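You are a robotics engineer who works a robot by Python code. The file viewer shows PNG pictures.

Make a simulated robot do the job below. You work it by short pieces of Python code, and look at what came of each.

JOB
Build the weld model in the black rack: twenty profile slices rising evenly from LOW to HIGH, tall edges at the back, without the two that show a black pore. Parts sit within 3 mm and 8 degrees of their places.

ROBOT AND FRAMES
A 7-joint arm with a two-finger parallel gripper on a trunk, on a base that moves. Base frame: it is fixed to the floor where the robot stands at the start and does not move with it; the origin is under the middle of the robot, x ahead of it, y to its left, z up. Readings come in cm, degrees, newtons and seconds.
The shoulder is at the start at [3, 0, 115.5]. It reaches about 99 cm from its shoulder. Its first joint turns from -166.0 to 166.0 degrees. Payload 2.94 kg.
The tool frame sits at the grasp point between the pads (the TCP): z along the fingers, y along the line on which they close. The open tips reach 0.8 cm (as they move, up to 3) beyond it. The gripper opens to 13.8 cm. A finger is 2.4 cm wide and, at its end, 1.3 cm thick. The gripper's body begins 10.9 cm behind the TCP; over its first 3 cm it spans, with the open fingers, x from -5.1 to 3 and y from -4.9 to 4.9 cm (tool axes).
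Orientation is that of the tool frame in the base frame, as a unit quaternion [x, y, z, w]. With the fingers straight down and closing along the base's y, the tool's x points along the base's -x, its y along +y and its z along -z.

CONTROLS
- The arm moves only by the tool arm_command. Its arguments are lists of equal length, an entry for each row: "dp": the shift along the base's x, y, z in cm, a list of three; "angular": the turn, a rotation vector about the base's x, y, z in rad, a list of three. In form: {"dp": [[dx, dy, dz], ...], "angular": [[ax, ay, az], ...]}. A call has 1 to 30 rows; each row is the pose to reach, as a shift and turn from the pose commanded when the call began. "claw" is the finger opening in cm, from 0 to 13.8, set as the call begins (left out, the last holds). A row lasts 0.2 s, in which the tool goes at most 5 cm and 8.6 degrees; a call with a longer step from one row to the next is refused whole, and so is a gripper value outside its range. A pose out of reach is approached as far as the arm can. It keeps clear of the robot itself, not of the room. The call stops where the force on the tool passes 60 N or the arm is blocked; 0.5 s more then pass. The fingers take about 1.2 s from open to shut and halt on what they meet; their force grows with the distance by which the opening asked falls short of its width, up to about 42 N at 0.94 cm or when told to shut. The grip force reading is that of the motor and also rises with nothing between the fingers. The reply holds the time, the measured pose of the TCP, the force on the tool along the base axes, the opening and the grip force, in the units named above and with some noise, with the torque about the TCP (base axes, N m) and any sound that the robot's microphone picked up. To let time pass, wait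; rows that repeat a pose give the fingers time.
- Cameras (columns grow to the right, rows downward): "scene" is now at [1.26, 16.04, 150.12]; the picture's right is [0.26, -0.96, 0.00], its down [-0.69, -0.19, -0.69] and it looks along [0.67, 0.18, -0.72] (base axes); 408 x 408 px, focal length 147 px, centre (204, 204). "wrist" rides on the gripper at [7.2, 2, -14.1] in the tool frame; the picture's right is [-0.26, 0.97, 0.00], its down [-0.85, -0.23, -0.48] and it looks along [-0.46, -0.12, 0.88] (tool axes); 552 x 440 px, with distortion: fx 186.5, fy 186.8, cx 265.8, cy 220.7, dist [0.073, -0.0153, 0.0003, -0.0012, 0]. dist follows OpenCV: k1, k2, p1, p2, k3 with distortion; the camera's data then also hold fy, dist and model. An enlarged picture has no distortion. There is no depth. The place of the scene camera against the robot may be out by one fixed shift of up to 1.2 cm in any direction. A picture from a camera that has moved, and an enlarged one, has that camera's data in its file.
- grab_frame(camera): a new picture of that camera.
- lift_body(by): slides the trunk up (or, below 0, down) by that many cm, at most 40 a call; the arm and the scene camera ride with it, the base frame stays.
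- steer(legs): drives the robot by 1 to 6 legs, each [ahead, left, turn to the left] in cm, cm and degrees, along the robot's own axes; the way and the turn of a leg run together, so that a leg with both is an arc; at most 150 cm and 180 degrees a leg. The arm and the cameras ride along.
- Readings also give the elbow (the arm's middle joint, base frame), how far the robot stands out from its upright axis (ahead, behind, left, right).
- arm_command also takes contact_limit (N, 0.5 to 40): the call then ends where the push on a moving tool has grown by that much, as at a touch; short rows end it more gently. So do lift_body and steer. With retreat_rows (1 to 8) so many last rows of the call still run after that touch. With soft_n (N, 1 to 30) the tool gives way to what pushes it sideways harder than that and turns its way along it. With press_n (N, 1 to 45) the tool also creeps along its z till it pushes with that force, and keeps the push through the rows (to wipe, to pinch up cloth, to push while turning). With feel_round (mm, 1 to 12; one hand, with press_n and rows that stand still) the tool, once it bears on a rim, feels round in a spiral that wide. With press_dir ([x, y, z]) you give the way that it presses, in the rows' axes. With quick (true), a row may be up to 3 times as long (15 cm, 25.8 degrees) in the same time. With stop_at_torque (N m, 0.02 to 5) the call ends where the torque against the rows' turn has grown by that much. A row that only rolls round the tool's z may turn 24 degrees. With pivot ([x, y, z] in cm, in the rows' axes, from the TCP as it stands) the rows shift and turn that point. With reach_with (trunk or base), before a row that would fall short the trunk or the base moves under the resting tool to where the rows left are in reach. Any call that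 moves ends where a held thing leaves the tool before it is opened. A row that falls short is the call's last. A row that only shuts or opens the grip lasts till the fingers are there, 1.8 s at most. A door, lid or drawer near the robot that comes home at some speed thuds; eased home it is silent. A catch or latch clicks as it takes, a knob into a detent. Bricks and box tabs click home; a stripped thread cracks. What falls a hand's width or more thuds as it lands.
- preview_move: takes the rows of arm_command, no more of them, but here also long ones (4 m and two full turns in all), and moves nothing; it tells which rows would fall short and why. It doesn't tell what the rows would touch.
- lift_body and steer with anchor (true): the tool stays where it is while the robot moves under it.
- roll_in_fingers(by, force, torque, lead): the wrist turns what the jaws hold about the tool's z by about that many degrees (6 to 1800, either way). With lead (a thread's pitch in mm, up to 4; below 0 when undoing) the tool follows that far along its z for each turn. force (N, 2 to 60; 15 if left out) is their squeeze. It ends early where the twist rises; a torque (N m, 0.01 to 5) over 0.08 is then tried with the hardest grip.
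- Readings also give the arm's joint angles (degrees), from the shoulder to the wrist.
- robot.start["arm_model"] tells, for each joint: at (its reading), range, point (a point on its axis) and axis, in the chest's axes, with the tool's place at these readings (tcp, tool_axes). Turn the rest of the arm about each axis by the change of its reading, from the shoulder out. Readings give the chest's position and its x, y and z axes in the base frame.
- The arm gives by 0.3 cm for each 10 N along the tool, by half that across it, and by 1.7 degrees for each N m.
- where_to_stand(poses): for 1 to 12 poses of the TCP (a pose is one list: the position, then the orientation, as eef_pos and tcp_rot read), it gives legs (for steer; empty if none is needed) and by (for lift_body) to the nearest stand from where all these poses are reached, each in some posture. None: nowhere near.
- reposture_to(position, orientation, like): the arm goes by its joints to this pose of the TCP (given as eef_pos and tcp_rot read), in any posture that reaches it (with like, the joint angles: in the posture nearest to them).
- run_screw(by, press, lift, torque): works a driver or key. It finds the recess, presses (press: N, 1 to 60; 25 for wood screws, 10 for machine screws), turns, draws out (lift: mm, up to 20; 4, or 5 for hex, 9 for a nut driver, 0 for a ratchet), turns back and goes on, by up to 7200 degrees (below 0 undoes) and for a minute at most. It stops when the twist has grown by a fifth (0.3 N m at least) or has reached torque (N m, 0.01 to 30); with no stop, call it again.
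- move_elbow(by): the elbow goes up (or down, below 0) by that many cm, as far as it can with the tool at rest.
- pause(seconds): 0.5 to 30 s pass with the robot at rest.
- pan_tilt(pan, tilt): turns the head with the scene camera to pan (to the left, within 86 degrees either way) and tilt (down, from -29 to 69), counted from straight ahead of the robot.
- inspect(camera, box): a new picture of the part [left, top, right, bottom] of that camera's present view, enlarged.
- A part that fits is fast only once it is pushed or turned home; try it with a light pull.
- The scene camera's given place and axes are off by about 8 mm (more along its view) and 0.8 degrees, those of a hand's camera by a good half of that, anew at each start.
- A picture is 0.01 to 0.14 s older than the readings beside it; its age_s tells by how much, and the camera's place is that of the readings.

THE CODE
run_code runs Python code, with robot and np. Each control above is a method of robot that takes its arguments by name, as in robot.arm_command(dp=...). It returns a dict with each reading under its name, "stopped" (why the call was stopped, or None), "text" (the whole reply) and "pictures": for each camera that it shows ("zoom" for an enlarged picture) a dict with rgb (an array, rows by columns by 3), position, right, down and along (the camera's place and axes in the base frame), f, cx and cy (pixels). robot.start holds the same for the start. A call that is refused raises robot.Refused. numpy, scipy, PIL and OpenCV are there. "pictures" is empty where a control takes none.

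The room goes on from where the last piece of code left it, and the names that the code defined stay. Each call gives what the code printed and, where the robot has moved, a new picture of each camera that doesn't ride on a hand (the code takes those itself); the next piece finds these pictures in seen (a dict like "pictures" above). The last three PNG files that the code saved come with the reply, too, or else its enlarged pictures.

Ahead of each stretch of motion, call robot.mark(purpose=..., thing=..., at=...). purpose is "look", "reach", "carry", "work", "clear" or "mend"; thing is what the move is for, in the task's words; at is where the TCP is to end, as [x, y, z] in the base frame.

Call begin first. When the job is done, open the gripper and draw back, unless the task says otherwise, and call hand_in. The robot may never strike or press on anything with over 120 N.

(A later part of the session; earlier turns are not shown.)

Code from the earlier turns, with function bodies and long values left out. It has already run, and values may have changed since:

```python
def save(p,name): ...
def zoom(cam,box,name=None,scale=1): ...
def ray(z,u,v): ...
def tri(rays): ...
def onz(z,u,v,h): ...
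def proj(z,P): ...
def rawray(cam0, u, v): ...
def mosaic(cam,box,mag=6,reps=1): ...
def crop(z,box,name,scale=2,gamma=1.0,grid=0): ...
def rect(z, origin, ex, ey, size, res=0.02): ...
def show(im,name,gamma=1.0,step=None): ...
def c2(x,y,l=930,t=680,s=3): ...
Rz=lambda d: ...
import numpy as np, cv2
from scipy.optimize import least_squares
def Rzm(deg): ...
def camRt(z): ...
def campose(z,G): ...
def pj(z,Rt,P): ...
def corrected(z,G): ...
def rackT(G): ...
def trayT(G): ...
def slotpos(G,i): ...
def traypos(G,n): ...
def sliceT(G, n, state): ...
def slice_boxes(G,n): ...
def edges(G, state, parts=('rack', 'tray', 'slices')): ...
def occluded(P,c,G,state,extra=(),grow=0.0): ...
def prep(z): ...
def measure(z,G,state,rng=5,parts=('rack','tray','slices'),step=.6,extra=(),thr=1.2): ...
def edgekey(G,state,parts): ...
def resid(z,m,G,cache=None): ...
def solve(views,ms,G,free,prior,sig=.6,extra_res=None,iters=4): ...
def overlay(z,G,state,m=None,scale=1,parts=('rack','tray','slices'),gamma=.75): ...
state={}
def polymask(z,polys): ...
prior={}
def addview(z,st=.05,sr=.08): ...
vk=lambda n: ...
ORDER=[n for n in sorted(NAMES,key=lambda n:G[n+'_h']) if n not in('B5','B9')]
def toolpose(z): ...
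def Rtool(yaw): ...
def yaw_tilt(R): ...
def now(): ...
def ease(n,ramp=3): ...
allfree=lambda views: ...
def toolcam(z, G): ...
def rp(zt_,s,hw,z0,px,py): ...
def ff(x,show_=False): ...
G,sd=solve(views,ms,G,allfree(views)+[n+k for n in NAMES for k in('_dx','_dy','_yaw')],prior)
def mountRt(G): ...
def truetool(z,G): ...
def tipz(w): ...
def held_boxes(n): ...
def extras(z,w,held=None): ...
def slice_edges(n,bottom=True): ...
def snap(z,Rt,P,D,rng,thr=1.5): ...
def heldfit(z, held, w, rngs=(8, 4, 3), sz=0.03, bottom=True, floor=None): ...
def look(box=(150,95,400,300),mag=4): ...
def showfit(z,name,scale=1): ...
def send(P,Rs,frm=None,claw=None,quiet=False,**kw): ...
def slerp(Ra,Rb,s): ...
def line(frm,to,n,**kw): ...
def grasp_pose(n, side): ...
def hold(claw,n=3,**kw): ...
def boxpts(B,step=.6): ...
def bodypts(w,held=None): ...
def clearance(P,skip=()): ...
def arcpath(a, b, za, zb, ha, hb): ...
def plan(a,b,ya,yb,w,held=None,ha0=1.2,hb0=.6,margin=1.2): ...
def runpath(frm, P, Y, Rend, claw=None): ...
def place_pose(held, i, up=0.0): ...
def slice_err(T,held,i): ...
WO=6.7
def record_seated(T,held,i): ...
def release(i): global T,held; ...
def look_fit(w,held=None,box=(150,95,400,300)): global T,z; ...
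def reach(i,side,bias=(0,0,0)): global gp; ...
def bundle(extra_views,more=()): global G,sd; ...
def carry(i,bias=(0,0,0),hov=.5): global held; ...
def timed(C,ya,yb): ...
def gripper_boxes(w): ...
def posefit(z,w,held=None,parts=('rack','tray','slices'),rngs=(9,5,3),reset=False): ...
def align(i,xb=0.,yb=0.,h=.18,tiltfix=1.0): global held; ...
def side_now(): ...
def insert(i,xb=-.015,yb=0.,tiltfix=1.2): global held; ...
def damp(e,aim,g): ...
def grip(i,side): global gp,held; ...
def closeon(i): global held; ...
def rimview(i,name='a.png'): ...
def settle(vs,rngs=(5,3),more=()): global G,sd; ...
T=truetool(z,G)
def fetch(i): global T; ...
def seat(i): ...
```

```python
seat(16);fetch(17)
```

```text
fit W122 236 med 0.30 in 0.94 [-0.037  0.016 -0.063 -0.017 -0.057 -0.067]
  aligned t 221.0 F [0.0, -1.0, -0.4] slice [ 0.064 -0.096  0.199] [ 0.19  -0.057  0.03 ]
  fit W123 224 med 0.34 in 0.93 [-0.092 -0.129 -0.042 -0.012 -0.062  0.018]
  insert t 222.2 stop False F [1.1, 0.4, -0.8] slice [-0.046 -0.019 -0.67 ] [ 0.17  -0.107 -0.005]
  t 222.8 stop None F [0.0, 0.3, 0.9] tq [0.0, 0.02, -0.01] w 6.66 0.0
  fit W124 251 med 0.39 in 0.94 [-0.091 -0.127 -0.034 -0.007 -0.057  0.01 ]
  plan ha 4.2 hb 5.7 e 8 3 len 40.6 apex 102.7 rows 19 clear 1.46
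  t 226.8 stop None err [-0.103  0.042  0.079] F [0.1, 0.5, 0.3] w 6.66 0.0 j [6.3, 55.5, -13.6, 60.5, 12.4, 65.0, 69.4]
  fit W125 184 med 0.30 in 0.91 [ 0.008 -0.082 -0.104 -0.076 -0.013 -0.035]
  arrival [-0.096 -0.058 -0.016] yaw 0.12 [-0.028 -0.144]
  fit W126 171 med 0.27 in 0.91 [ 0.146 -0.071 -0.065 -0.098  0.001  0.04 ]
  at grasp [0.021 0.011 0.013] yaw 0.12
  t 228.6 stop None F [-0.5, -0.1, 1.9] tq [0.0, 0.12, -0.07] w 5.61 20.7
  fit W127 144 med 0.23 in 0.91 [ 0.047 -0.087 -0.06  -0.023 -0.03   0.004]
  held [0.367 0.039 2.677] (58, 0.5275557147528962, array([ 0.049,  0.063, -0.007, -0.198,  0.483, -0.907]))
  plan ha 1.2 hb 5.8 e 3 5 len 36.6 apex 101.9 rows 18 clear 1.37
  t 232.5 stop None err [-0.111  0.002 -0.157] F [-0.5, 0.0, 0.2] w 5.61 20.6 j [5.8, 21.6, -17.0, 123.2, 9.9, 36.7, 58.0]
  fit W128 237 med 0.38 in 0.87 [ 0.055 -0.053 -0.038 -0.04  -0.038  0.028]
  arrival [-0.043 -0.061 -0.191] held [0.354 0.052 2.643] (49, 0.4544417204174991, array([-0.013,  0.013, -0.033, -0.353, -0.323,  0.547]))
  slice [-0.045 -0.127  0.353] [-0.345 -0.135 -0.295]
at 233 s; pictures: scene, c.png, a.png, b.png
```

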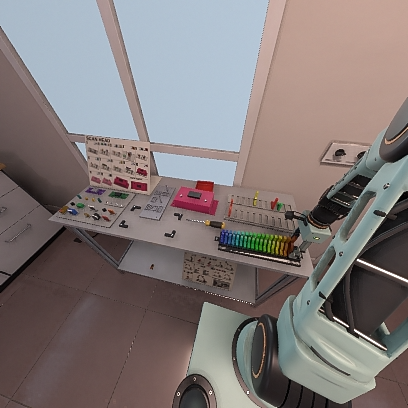

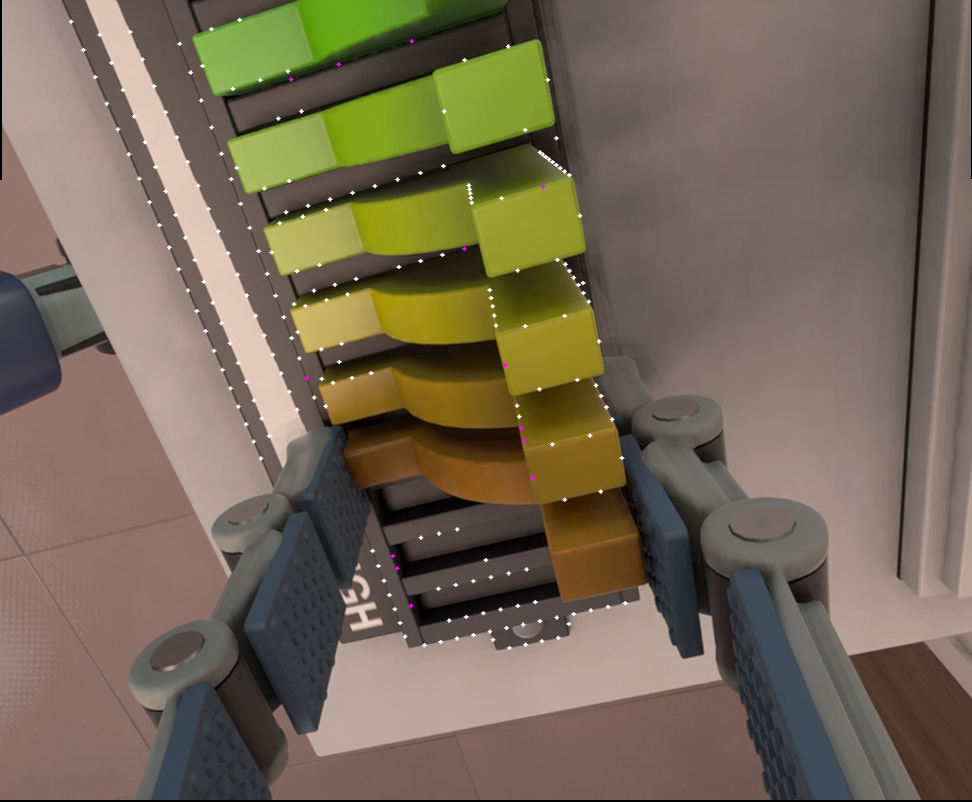

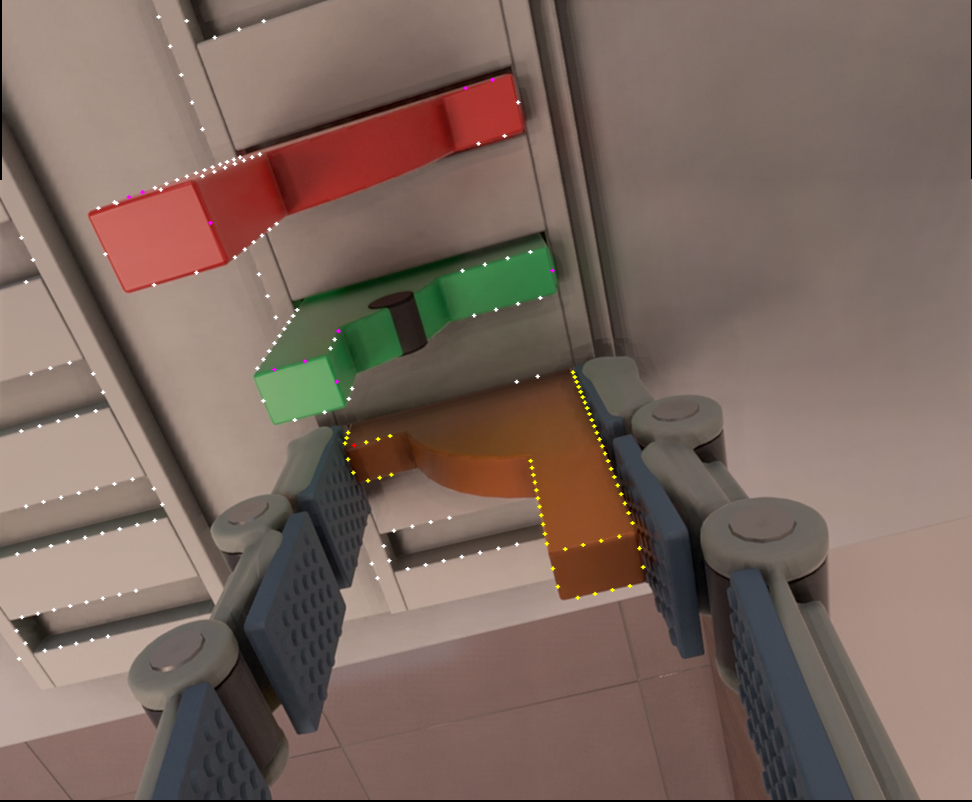

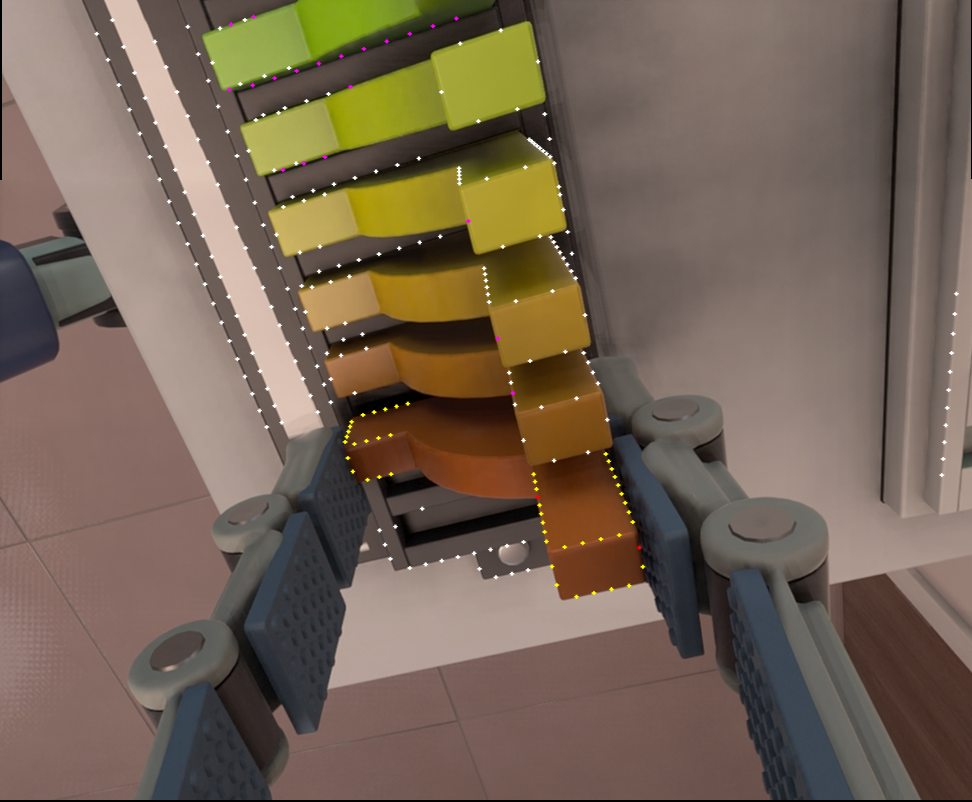

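```python
seat(17);fetch(18)
```

```text
fit W129 241 med 0.37 in 0.85 [ 0.001  0.007 -0.098 -0.035 -0.018  0.042]
  aligned t 233.2 F [0.2, -0.2, -0.7] slice [ 0.051 -0.044  0.291] [-0.452 -0.217 -0.353]
  fit W130 226 med 0.42 in 0.85 [ 0.057 -0.013 -0.049 -0.044 -0.025  0.044]
  insert t 234.4 stop True F [0.7, -0.1, 0.0] slice [0.051 0.034 0.004] [-0.474 -0.197  0.108]
  rim touched; trimming
  fit W131 216 med 0.42 in 0.87 [-0.042 -0.108 -0.15  -0.001  0.022  0.067]
  insert t 235.7 stop False F [2.5, 0.6, 0.4] slice [-0.021  0.03  -0.595] [-0.535 -0.628  0.157]
  t 236.2 stop None F [-0.1, 0.8, -0.2] tq [-0.02, -0.04, -0.04] w 6.69 0.4
  fit W132 244 med 0.44 in 0.79 [-0.07  -0.085  0.04  -0.074 -0.01   0.057]
  plan ha 2.7 hb 5.7 e 5 5 len 43.4 apex 102.1 rows 20 clear 1.26
  t 240.5 stop None err [-0.064  0.138  0.183] F [-0.3, -0.6, -0.3] w 6.69 0.0 j [-22.3, 38.0, -9.7, 93.3, 7.7, 49.4, 98.5]
  fit W133 219 med 0.15 in 0.95 [ 0.116 -0.109 -0.074  0.005  0.028  0.076]
  arrival [0.055 0.028 0.109] yaw 0.04 [-0.036 -0.007]
  fit W134 185 med 0.17 in 0.96 [ 0.06  -0.077 -0.088 -0.038 -0.035  0.017]
  at grasp [ 0.107 -0.015  0.074] yaw 0.01
  t 242.4 stop None F [0.7, -0.4, 1.0] tq [0.0, 0.08, -0.04] w 5.61 20.5
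  fit W135 175 med 0.11 in 0.97 [ 0.058 -0.081 -0.074 -0.029 -0.035  0.01 ]
  held [0.399 0.031 2.718] (58, 0.47560457715049775, array([ 0.043,  0.129, -0.013,  0.004,  0.516, -0.807]))
  plan ha 2.7 hb 5.8 e 3 8 len 45.6 apex 103.5 rows 21 clear 1.82
  t 246.8 stop None err [-0.12   0.029 -0.21 ] F [-0.7, -0.1, -0.3] w 5.61 20.1 j [6.7, 22.4, -18.8, 122.1, 11.3, 37.4, 54.6]
  fit W136 195 med 0.50 in 0.88 [-0.045 -0.022  0.015 -0.046  0.103  0.052]
  arrival [-0.184 -0.005 -0.187] held [0.395 0.045 2.686] (51, 0.37129757461915686, array([-0.005,  0.014, -0.032, -0.167, -0.209,  0.435]))
  slice [-0.185 -0.055  0.355] [-0.231  0.108 -0.763]
at 247 s; pictures: scene, c.png, a.png, b.png
```

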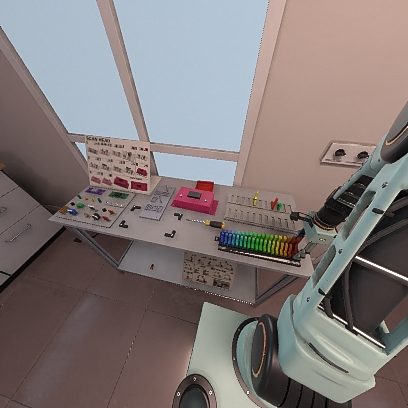

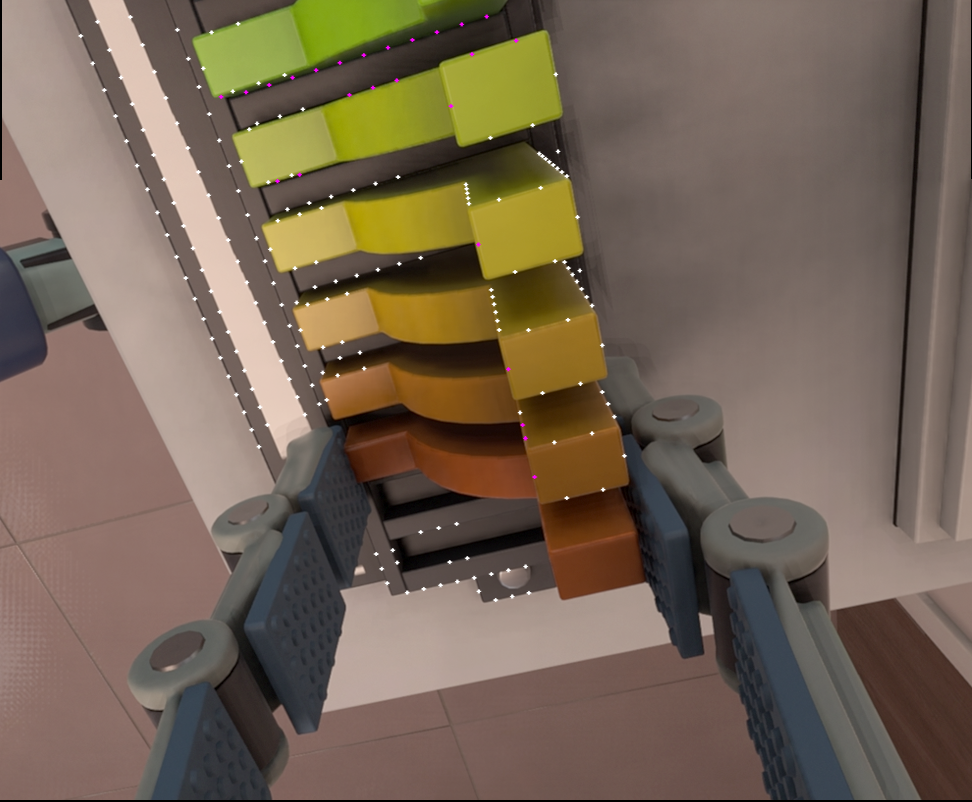

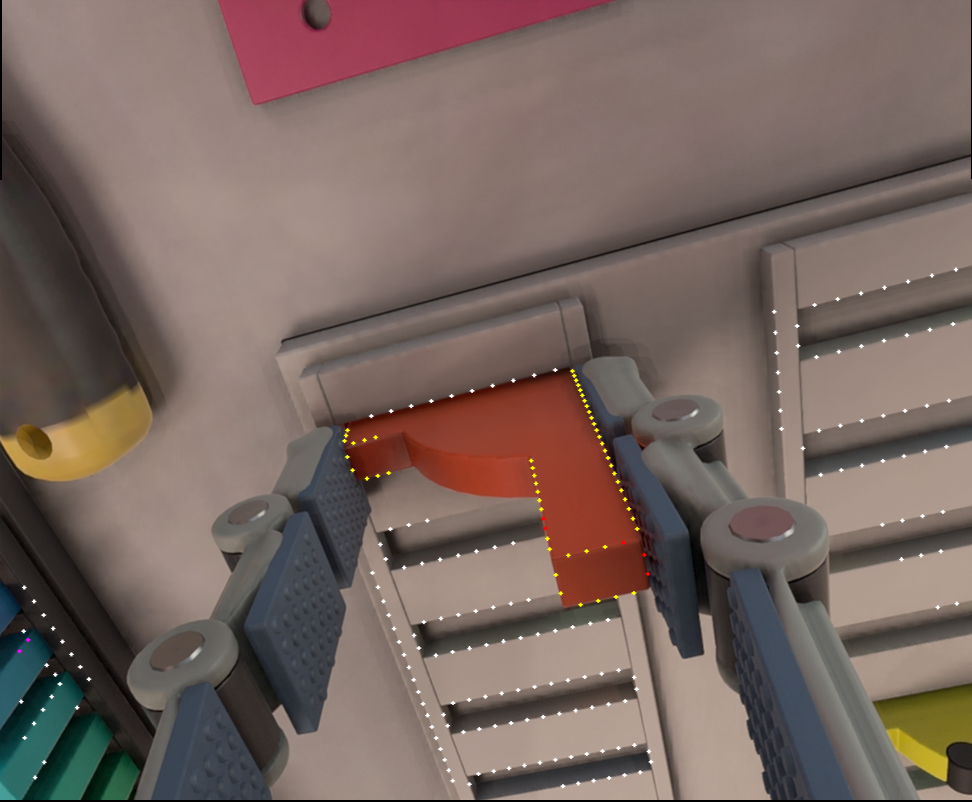

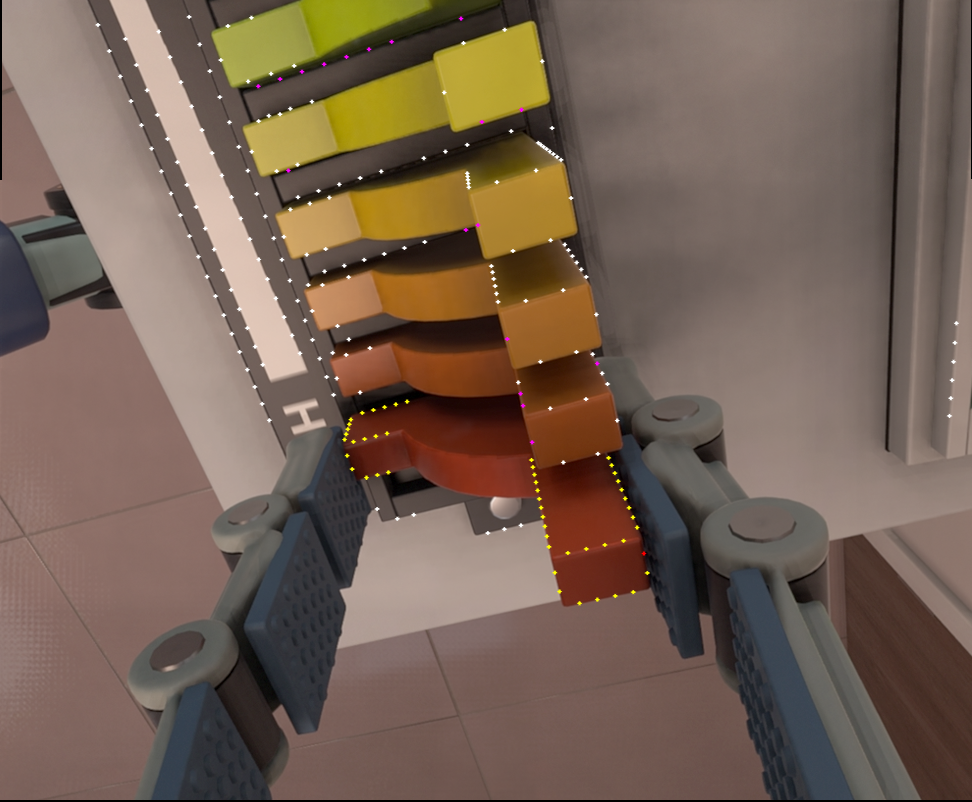

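```python
seat(18);fetch(19)
```

```text
fit W137 209 med 0.46 in 0.85 [ 0.068 -0.056 -0.02  -0.065  0.08   0.06 ]
  aligned t 247.4 F [-0.4, -0.5, 0.4] slice [-0.06   0.008  0.299] [-0.244  0.147  0.264]
  fit W138 203 med 0.44 in 0.88 [ 0.064 -0.006 -0.051 -0.007  0.079  0.011]
  insert t 248.7 stop True F [-0.8, 1.1, 0.5] slice [ 0.061 -0.056  0.003] [-0.199  0.157  0.274]
  rim touched; trimming
  fit W139 197 med 0.42 in 0.84 [-0.    -0.055 -0.059 -0.02  -0.007  0.045]
  insert t 250.4 stop True F [0.4, 0.8, 0.3] slice [ 0.053  0.015 -0.685] [-0.292  0.088 -0.226]
  t 250.9 stop None F [-0.2, 0.0, -0.2] tq [0.0, 0.0, 0.0] w 6.71 0.1
  fit W140 224 med 0.45 in 0.82 [ 0.016 -0.067 -0.057 -0.004  0.012  0.039]
  plan ha 4.2 hb 2.7 e 8 8 len 40.0 apex 103.2 rows 18 clear 1.25
  t 254.8 stop None err [0.046 0.103 0.152] F [0.9, -0.4, 0.2] w 6.71 0.0 j [-1.0, 53.5, -15.0, 64.6, 13.5, 63.5, 74.7]
  fit W141 239 med 0.19 in 0.95 [ 0.012 -0.16  -0.055 -0.026 -0.026  0.006]
  arrival [ 0.065 -0.063  0.1  ] yaw -0.06 [ 0.183 -0.042]
  fit W142 229 med 0.20 in 0.95 [-0.06  -0.03   0.    -0.041 -0.044  0.007]
  at grasp [ 0.001  0.026 -0.045] yaw -0.05
  t 256.7 stop None F [-0.4, 0.2, 0.1] tq [-0.03, -0.02, 0.03] w 5.59 20.7
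  fit W143 203 med 0.17 in 1.00 [ 0.053 -0.104 -0.088  0.073 -0.047  0.023]
  held [-0.317  0.022  2.54 ] (71, 0.5294937844452419, array([ 0.01 ,  0.034, -0.009,  0.158,  0.457,  0.461]))
  plan ha 2.7 hb 7.3 e 5 5 len 41.8 apex 103.5 rows 30 clear 1.24
  t 263.1 stop None err [-0.115 -0.004 -0.132] F [0.2, 0.2, 0.0] w 5.59 21.1 j [38.0, 23.1, 14.8, 120.5, -9.4, 37.8, -109.8]
  fit W144 196 med 0.42 in 0.88 [ 0.046 -0.041  0.06   0.011  0.191  0.021]
  arrival [-0.119 -0.042 -0.073] held [-0.321  0.04   2.522] (93, 0.37640342913567654, array([-0.004,  0.018, -0.018, -0.106,  0.479, -0.159]))
  slice [-0.164 -0.082  0.456] [-0.388  0.494 -0.036]
at 263 s; pictures: scene, c.png, a.png, b.png
```

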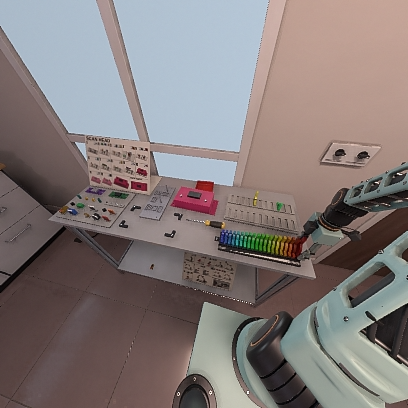

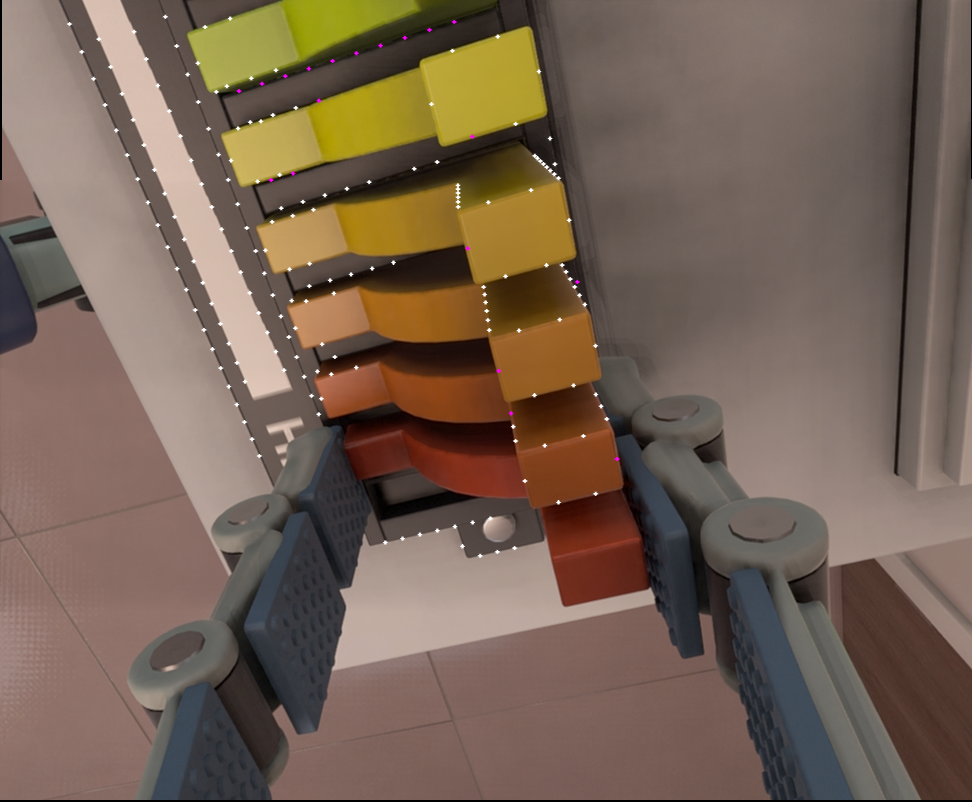

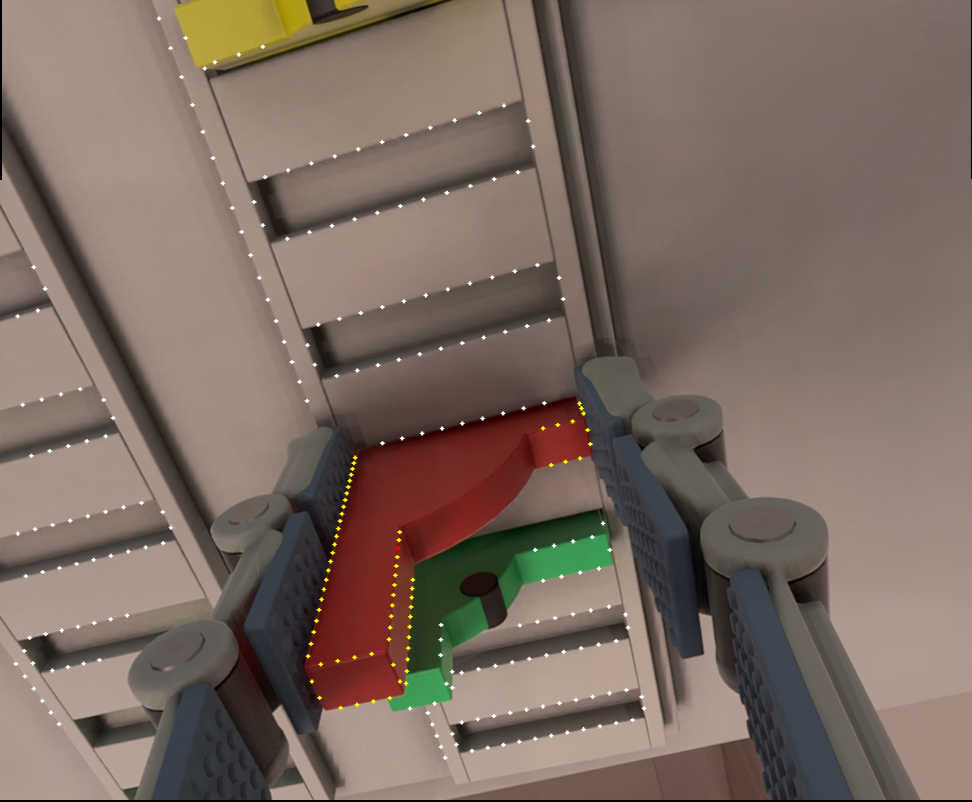

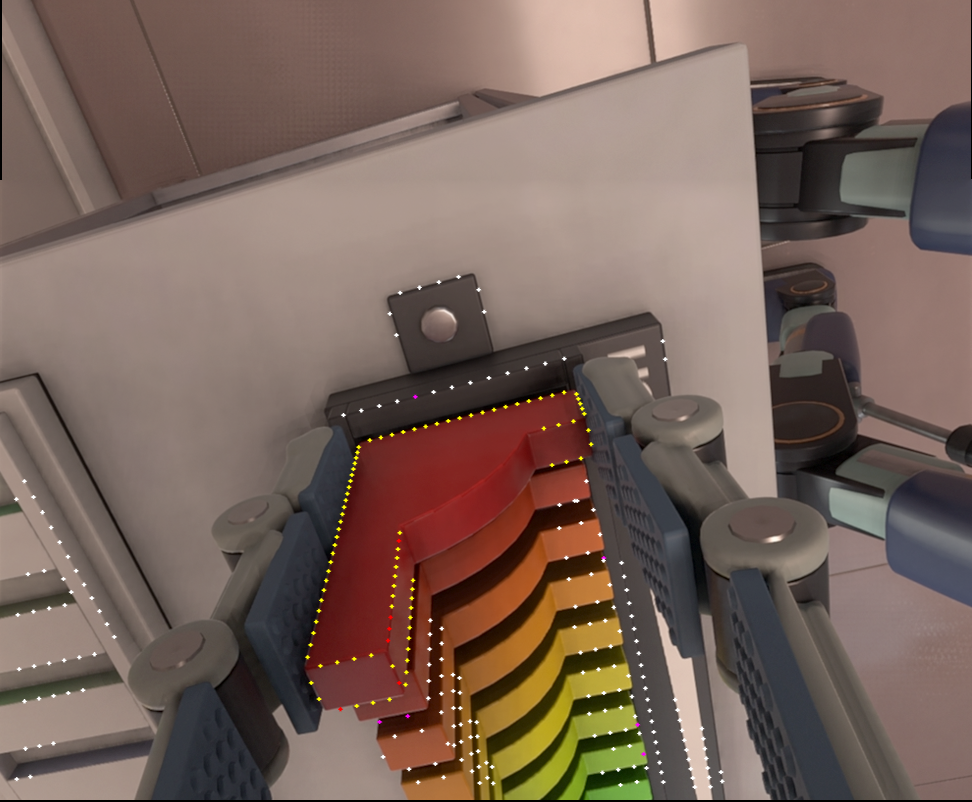

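```python
seat(19)
```

```text
fit W145 193 med 0.46 in 0.92 [0.008 0.129 0.001 0.066 0.19  0.044]
  aligned t 263.8 F [0.8, 0.8, 0.4] slice [-0.066 -0.042  0.332] [-0.468  0.593 -0.018]
  fit W146 181 med 0.43 in 0.92 [ 0.066  0.032 -0.074  0.02   0.158  0.012]
  insert t 265.1 stop True F [-0.1, -0.1, 1.2] slice [0.068 0.06  0.056] [-0.486  0.56  -0.019]
  rim touched; trimming
  fit W147 157 med 0.60 in 0.87 [ 0.057  0.088 -0.007  0.037  0.168 -0.021]
  insert t 266.2 stop False F [0.9, 0.4, -0.1] slice [-0.027 -0.059 -0.698] [-0.492  0.56   0.059]
at 266 s; pictures: scene, c.png
```

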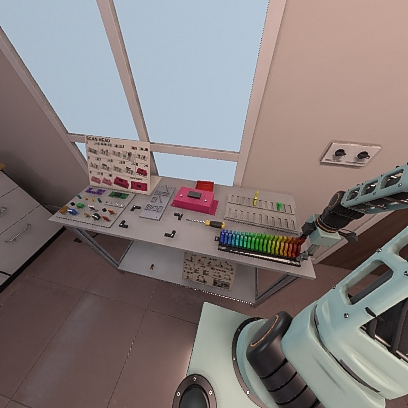

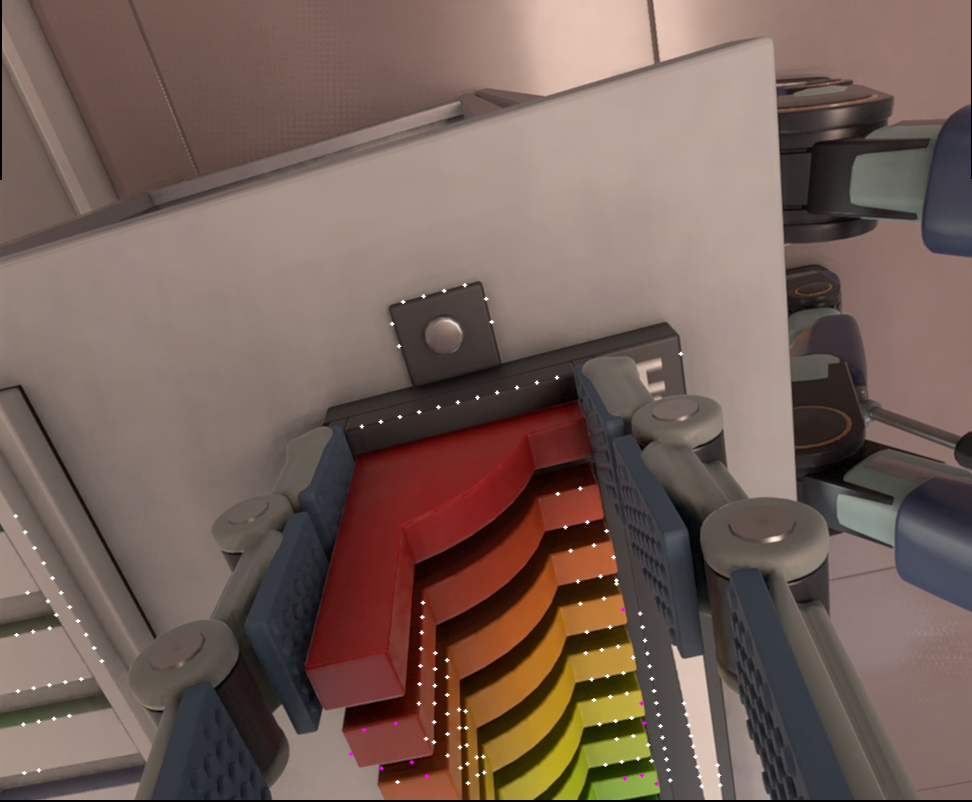

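```python
release(19);look_fit(WO)
tg=T[1]+np.array([0,0,21.])
robot.mark(purpose="clear",thing="finished weld model",at=[float(x) for x in tg])
s=ease(9);send([T[1]+(tg-T[1])*k for k in s],[T[0]]*9,frm=T)
Wf=mosaic('wrist',[150,120,380,340],mag=6);Wf['name']='Wf';addview(Wf)
print(posefit(Wf,WO,None,rngs=(14,8,4,3)))
Sf=mosaic('scene',[205,180,320,285],reps=3)
save(Wf,'a.png');crop(Sf,[0,0,700,700],'b.png',2)
```

```text
t 266.9 stop None F [-0.3, 0.4, 0.2] tq [0.03, 0.02, -0.02] w 6.68 0.1
  fit W148 226 med 0.67 in 0.81 [ 0.007  0.124 -0.027  0.021  0.113 -0.049]
  t 269.1 stop None err [ 0.129 -0.103  0.176] yaw 93.02 tilt [0.126 0.16 ] F [0.1, -0.9, -0.3] w 6.68 0.0
(1151, 0.37836065504900873, 0.8887923544743701, array([-0.024,  0.086,  0.06 ,  0.043,  0.153, -0.051]))
at 269 s; pictures: scene, a.png, b.png
```

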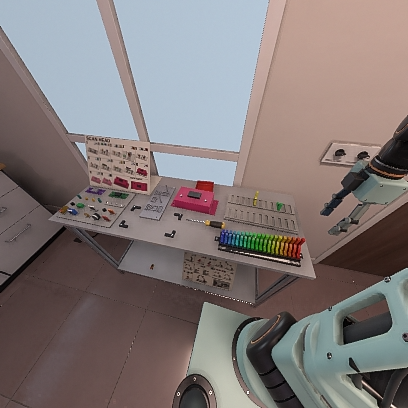

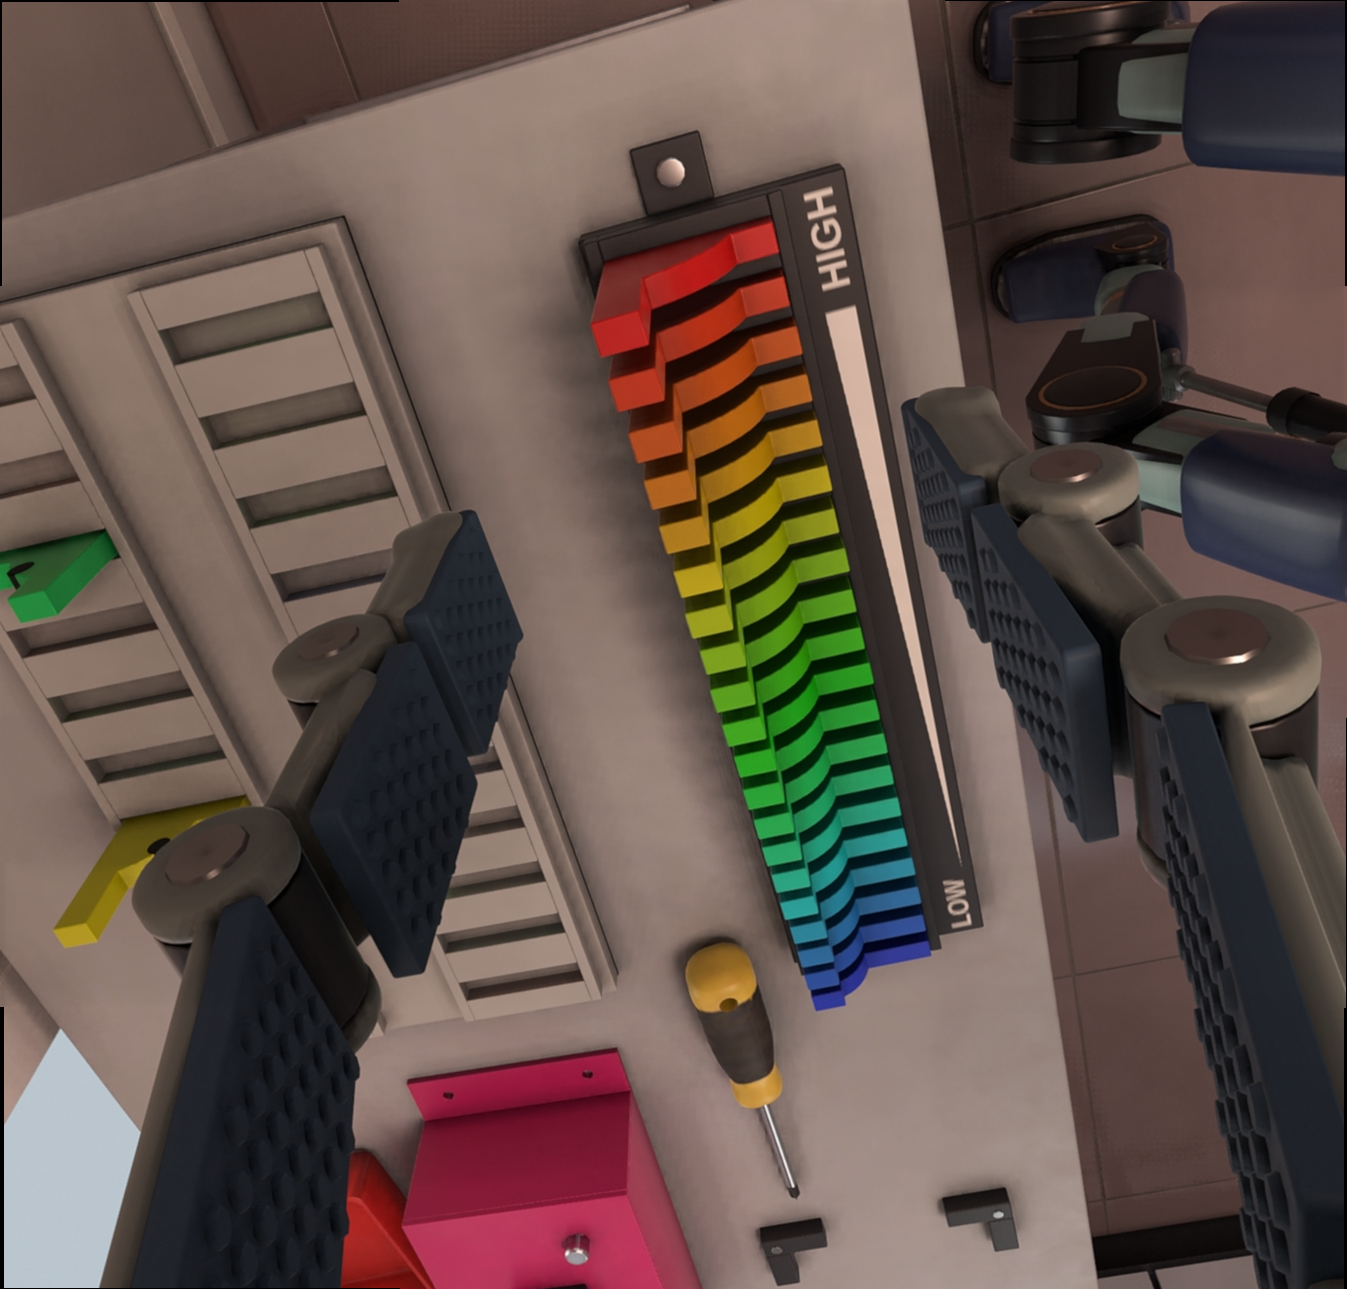

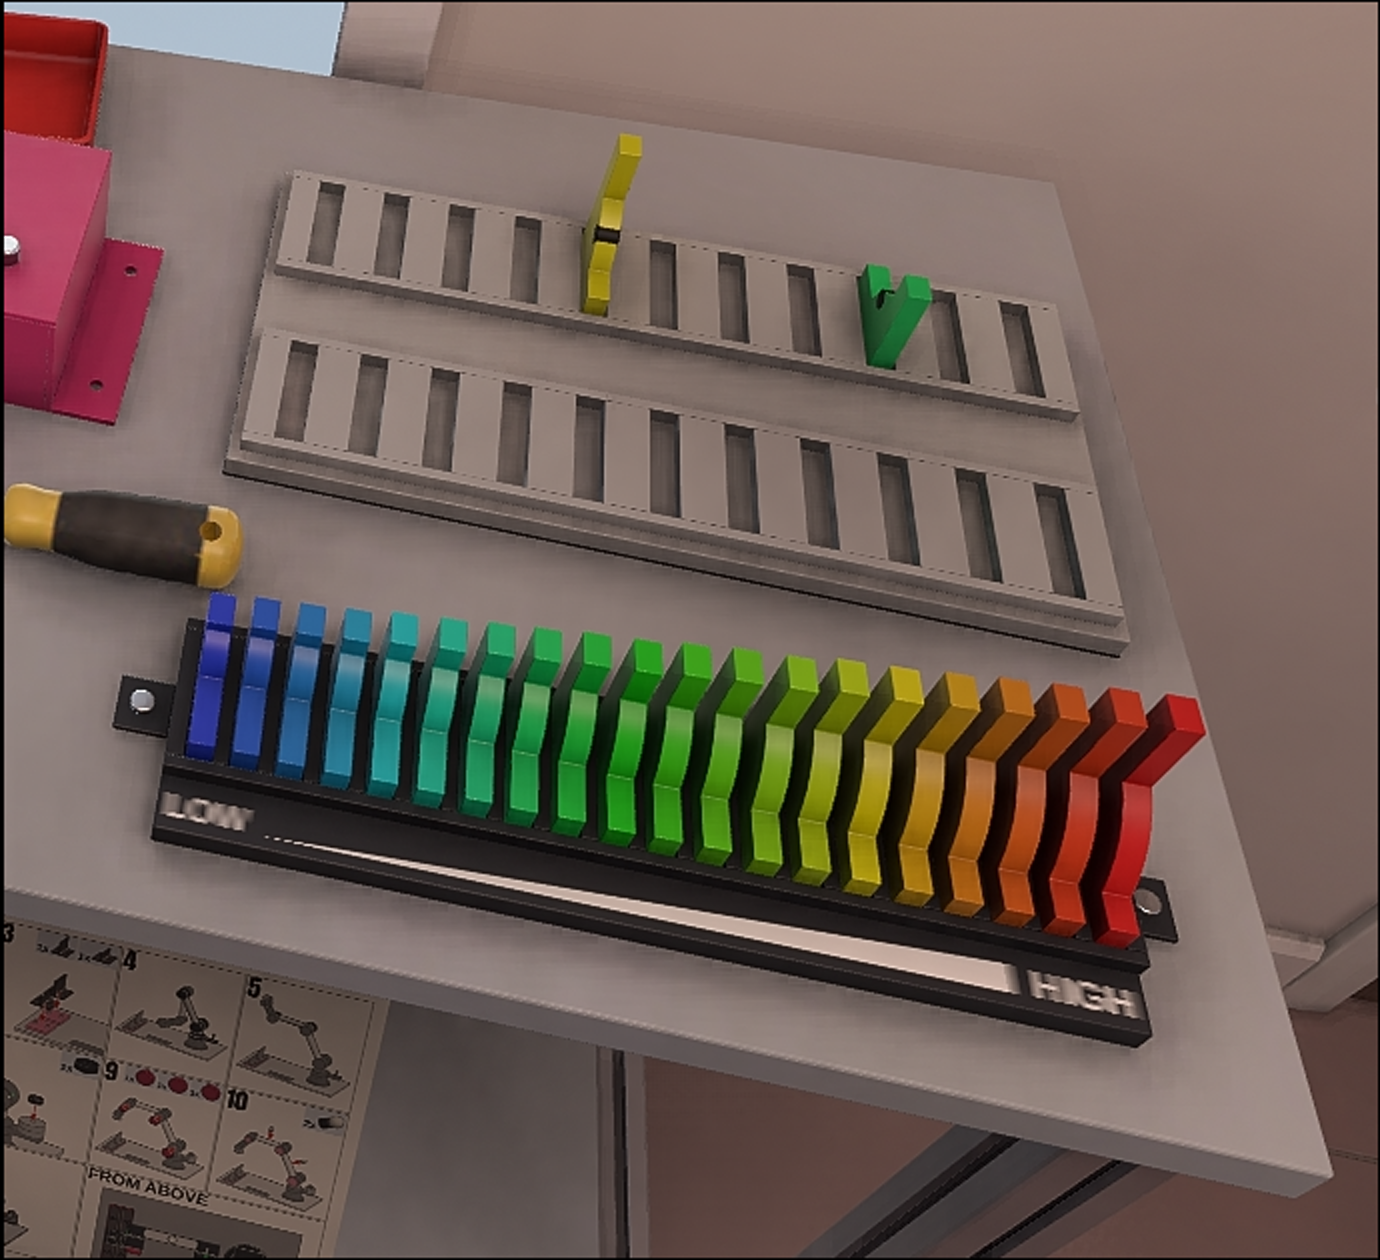

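```python
Sf['name']='Sf';addview(Sf,1.,1.)
# seed the scene camera from known corners
Rr,o=rackT(G);Y=9.5*G['r_p']+G['r_w']/2+G['r_end'];Lo=G['r_L']/2+G['r_wall']
pts=[(o+Rr@np.array([Lo,Y,0]),(189,619)),(o+Rr@np.array([-Lo,-Y,0]),(1148,958)),(o+Rr@np.array([-Lo,Y,0]),(162,767)),(o+Rr@np.array([-5.03,-12.94,-.757]),(1016,995))]
for n,p in(('B5',(630,143)),('B9',(918,286)),('B8',(1182,714)),('F6',(222,603))):
    R,t=sliceT(G,n,state);pts.append((t+R@np.array([2.11,0,G[n+'_h']]),p))
def f(x):
    G.update(zip(vk('Sf'),x));return np.r_[(pj(Sf,campose(Sf,G),np.array([p[0] for p in pts]))-(np.array([p[1] for p in pts])/2-.25)).ravel(),x/1.5]
s_=least_squares(f,np.zeros(6));print(np.round(f(s_.x),1))
for n in ORDER:
    prior[n+'_rdx']=(0,.3);prior[n+'_rdy']=(0,.3);prior[n+'_rdz']=(0,.3);prior[n+'_ryaw']=(0,3);prior[n+'_rroll']=(0,3);prior[n+'_rpitch']=(0,3)
for rng,per in((3,()),(3,('_rdx','_rdy','_rdz','_ryaw','_rroll','_rpitch'))):
    ms_=[measure(Wf,G,state,rng+1,extra=extras(Wf,WO),step=.4),measure(Sf,G,state,rng-.5,step=.6)]
    G,sd=solve([Wf,Sf],ms_,G,vk('Wf')+vk('Sf')+[n+k for n in ORDER for k in per],prior,iters=2)
print([round(float(np.median(np.abs(resid(v,m,G)))),2) for v,m in zip([Wf,Sf],ms_)])
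for i,n in enumerate(ORDER): print(i+1,n,'top %.2f'%(G[n+'_h']+G[n+'_rdz']),np.round([G[n+k] for k in('_rdx','_rdy','_rdz')],2),np.round([G[n+k] for k in('_ryaw','_rroll','_rpitch')],1))
show(overlay(Sf,G,state,ms_[1],scale=2),'a.png')
```

```text
[-0.5 -1.2  0.5  2.6  0.7 -1.5 -1.8 -1.9 -0.4  0.4 -0.5 -0.2  1.7 -1.
  0.1  2.9  0.4 -0.8  0.9 -0.4  0.6 -0. ]
[0.24, 0.2]
1 F6 top 2.80 [ 0.01 -0.04 -0.04] [0.8 0.6 0.1]
2 F8 top 3.08 [ 0.03 -0.    0.  ] [ 0.5  0.9 -0.1]
3 F5 top 3.34 [-0.02 -0.01  0.01] [ 0.4  0.8 -0.2]
4 B2 top 3.61 [-0.06 -0.01 -0.01] [0.6 0.7 0.4]
5 F7 top 3.85 [ 0.01 -0.02  0.01] [0.8 0.5 0. ]
6 F2 top 4.11 [-0.02 -0.05  0.  ] [-0.   0.5  0.4]
7 B6 top 4.34 [ 0.01 -0.07  0.03] [0.4 0.4 0. ]
8 F11 top 4.59 [-0.02 -0.02  0.03] [0.1 0.  0.1]
9 F3 top 4.86 [ 0.   -0.01  0.03] [0.1 0.2 0.2]
10 B1 top 5.10 [-0.05 -0.06  0.03] [ 0.1  0.1 -0. ]
11 F9 top 5.36 [-0.01  0.    0.04] [0.6 0.4 0.1]
12 B7 top 5.61 [0.   0.01 0.05] [0.8 0.5 0.1]
13 B4 top 5.87 [-0.05 -0.05  0.04] [ 0.4  0.5 -0.1]
14 F10 top 6.12 [-0.    0.02  0.03] [0.8 0.5 0.1]
15 B3 top 6.37 [-0.05  0.02  0.04] [ 0.6  0.6 -0.2]
16 B11 top 6.62 [-0.05 -0.02  0.05] [ 0.8  0.7 -0.2]
17 F4 top 6.88 [-0.05  0.01  0.03] [ 0.9  0.7 -0.1]
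18 B10 top 7.13 [-0.05  0.03  0.05] [ 1.2  0.6 -0.2]
19 F1 top 7.40 [-0.    0.01  0.04] [ 0.3  0.4 -0. ]
20 B8 top 7.64 [-0.02 -0.06  0.05] [-0.  -0.2 -0. ]
at 269 s; pictures: a.png
```

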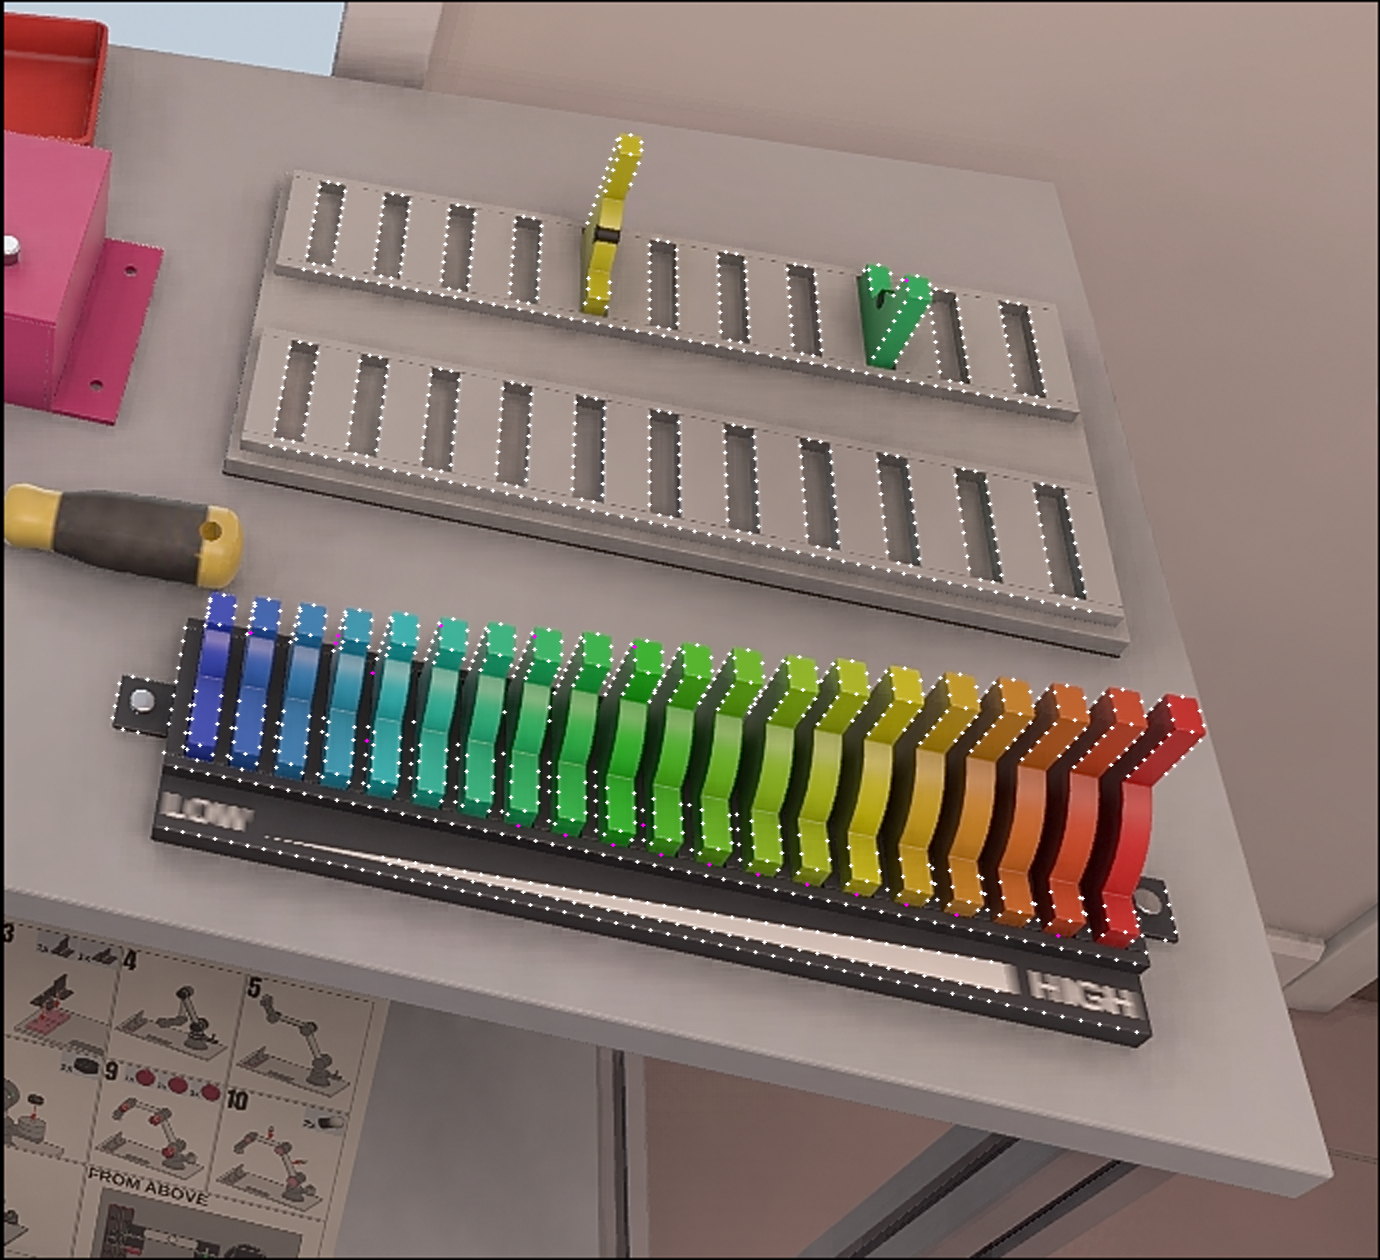

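Request:
hand_in()

```text
Handed in.
```

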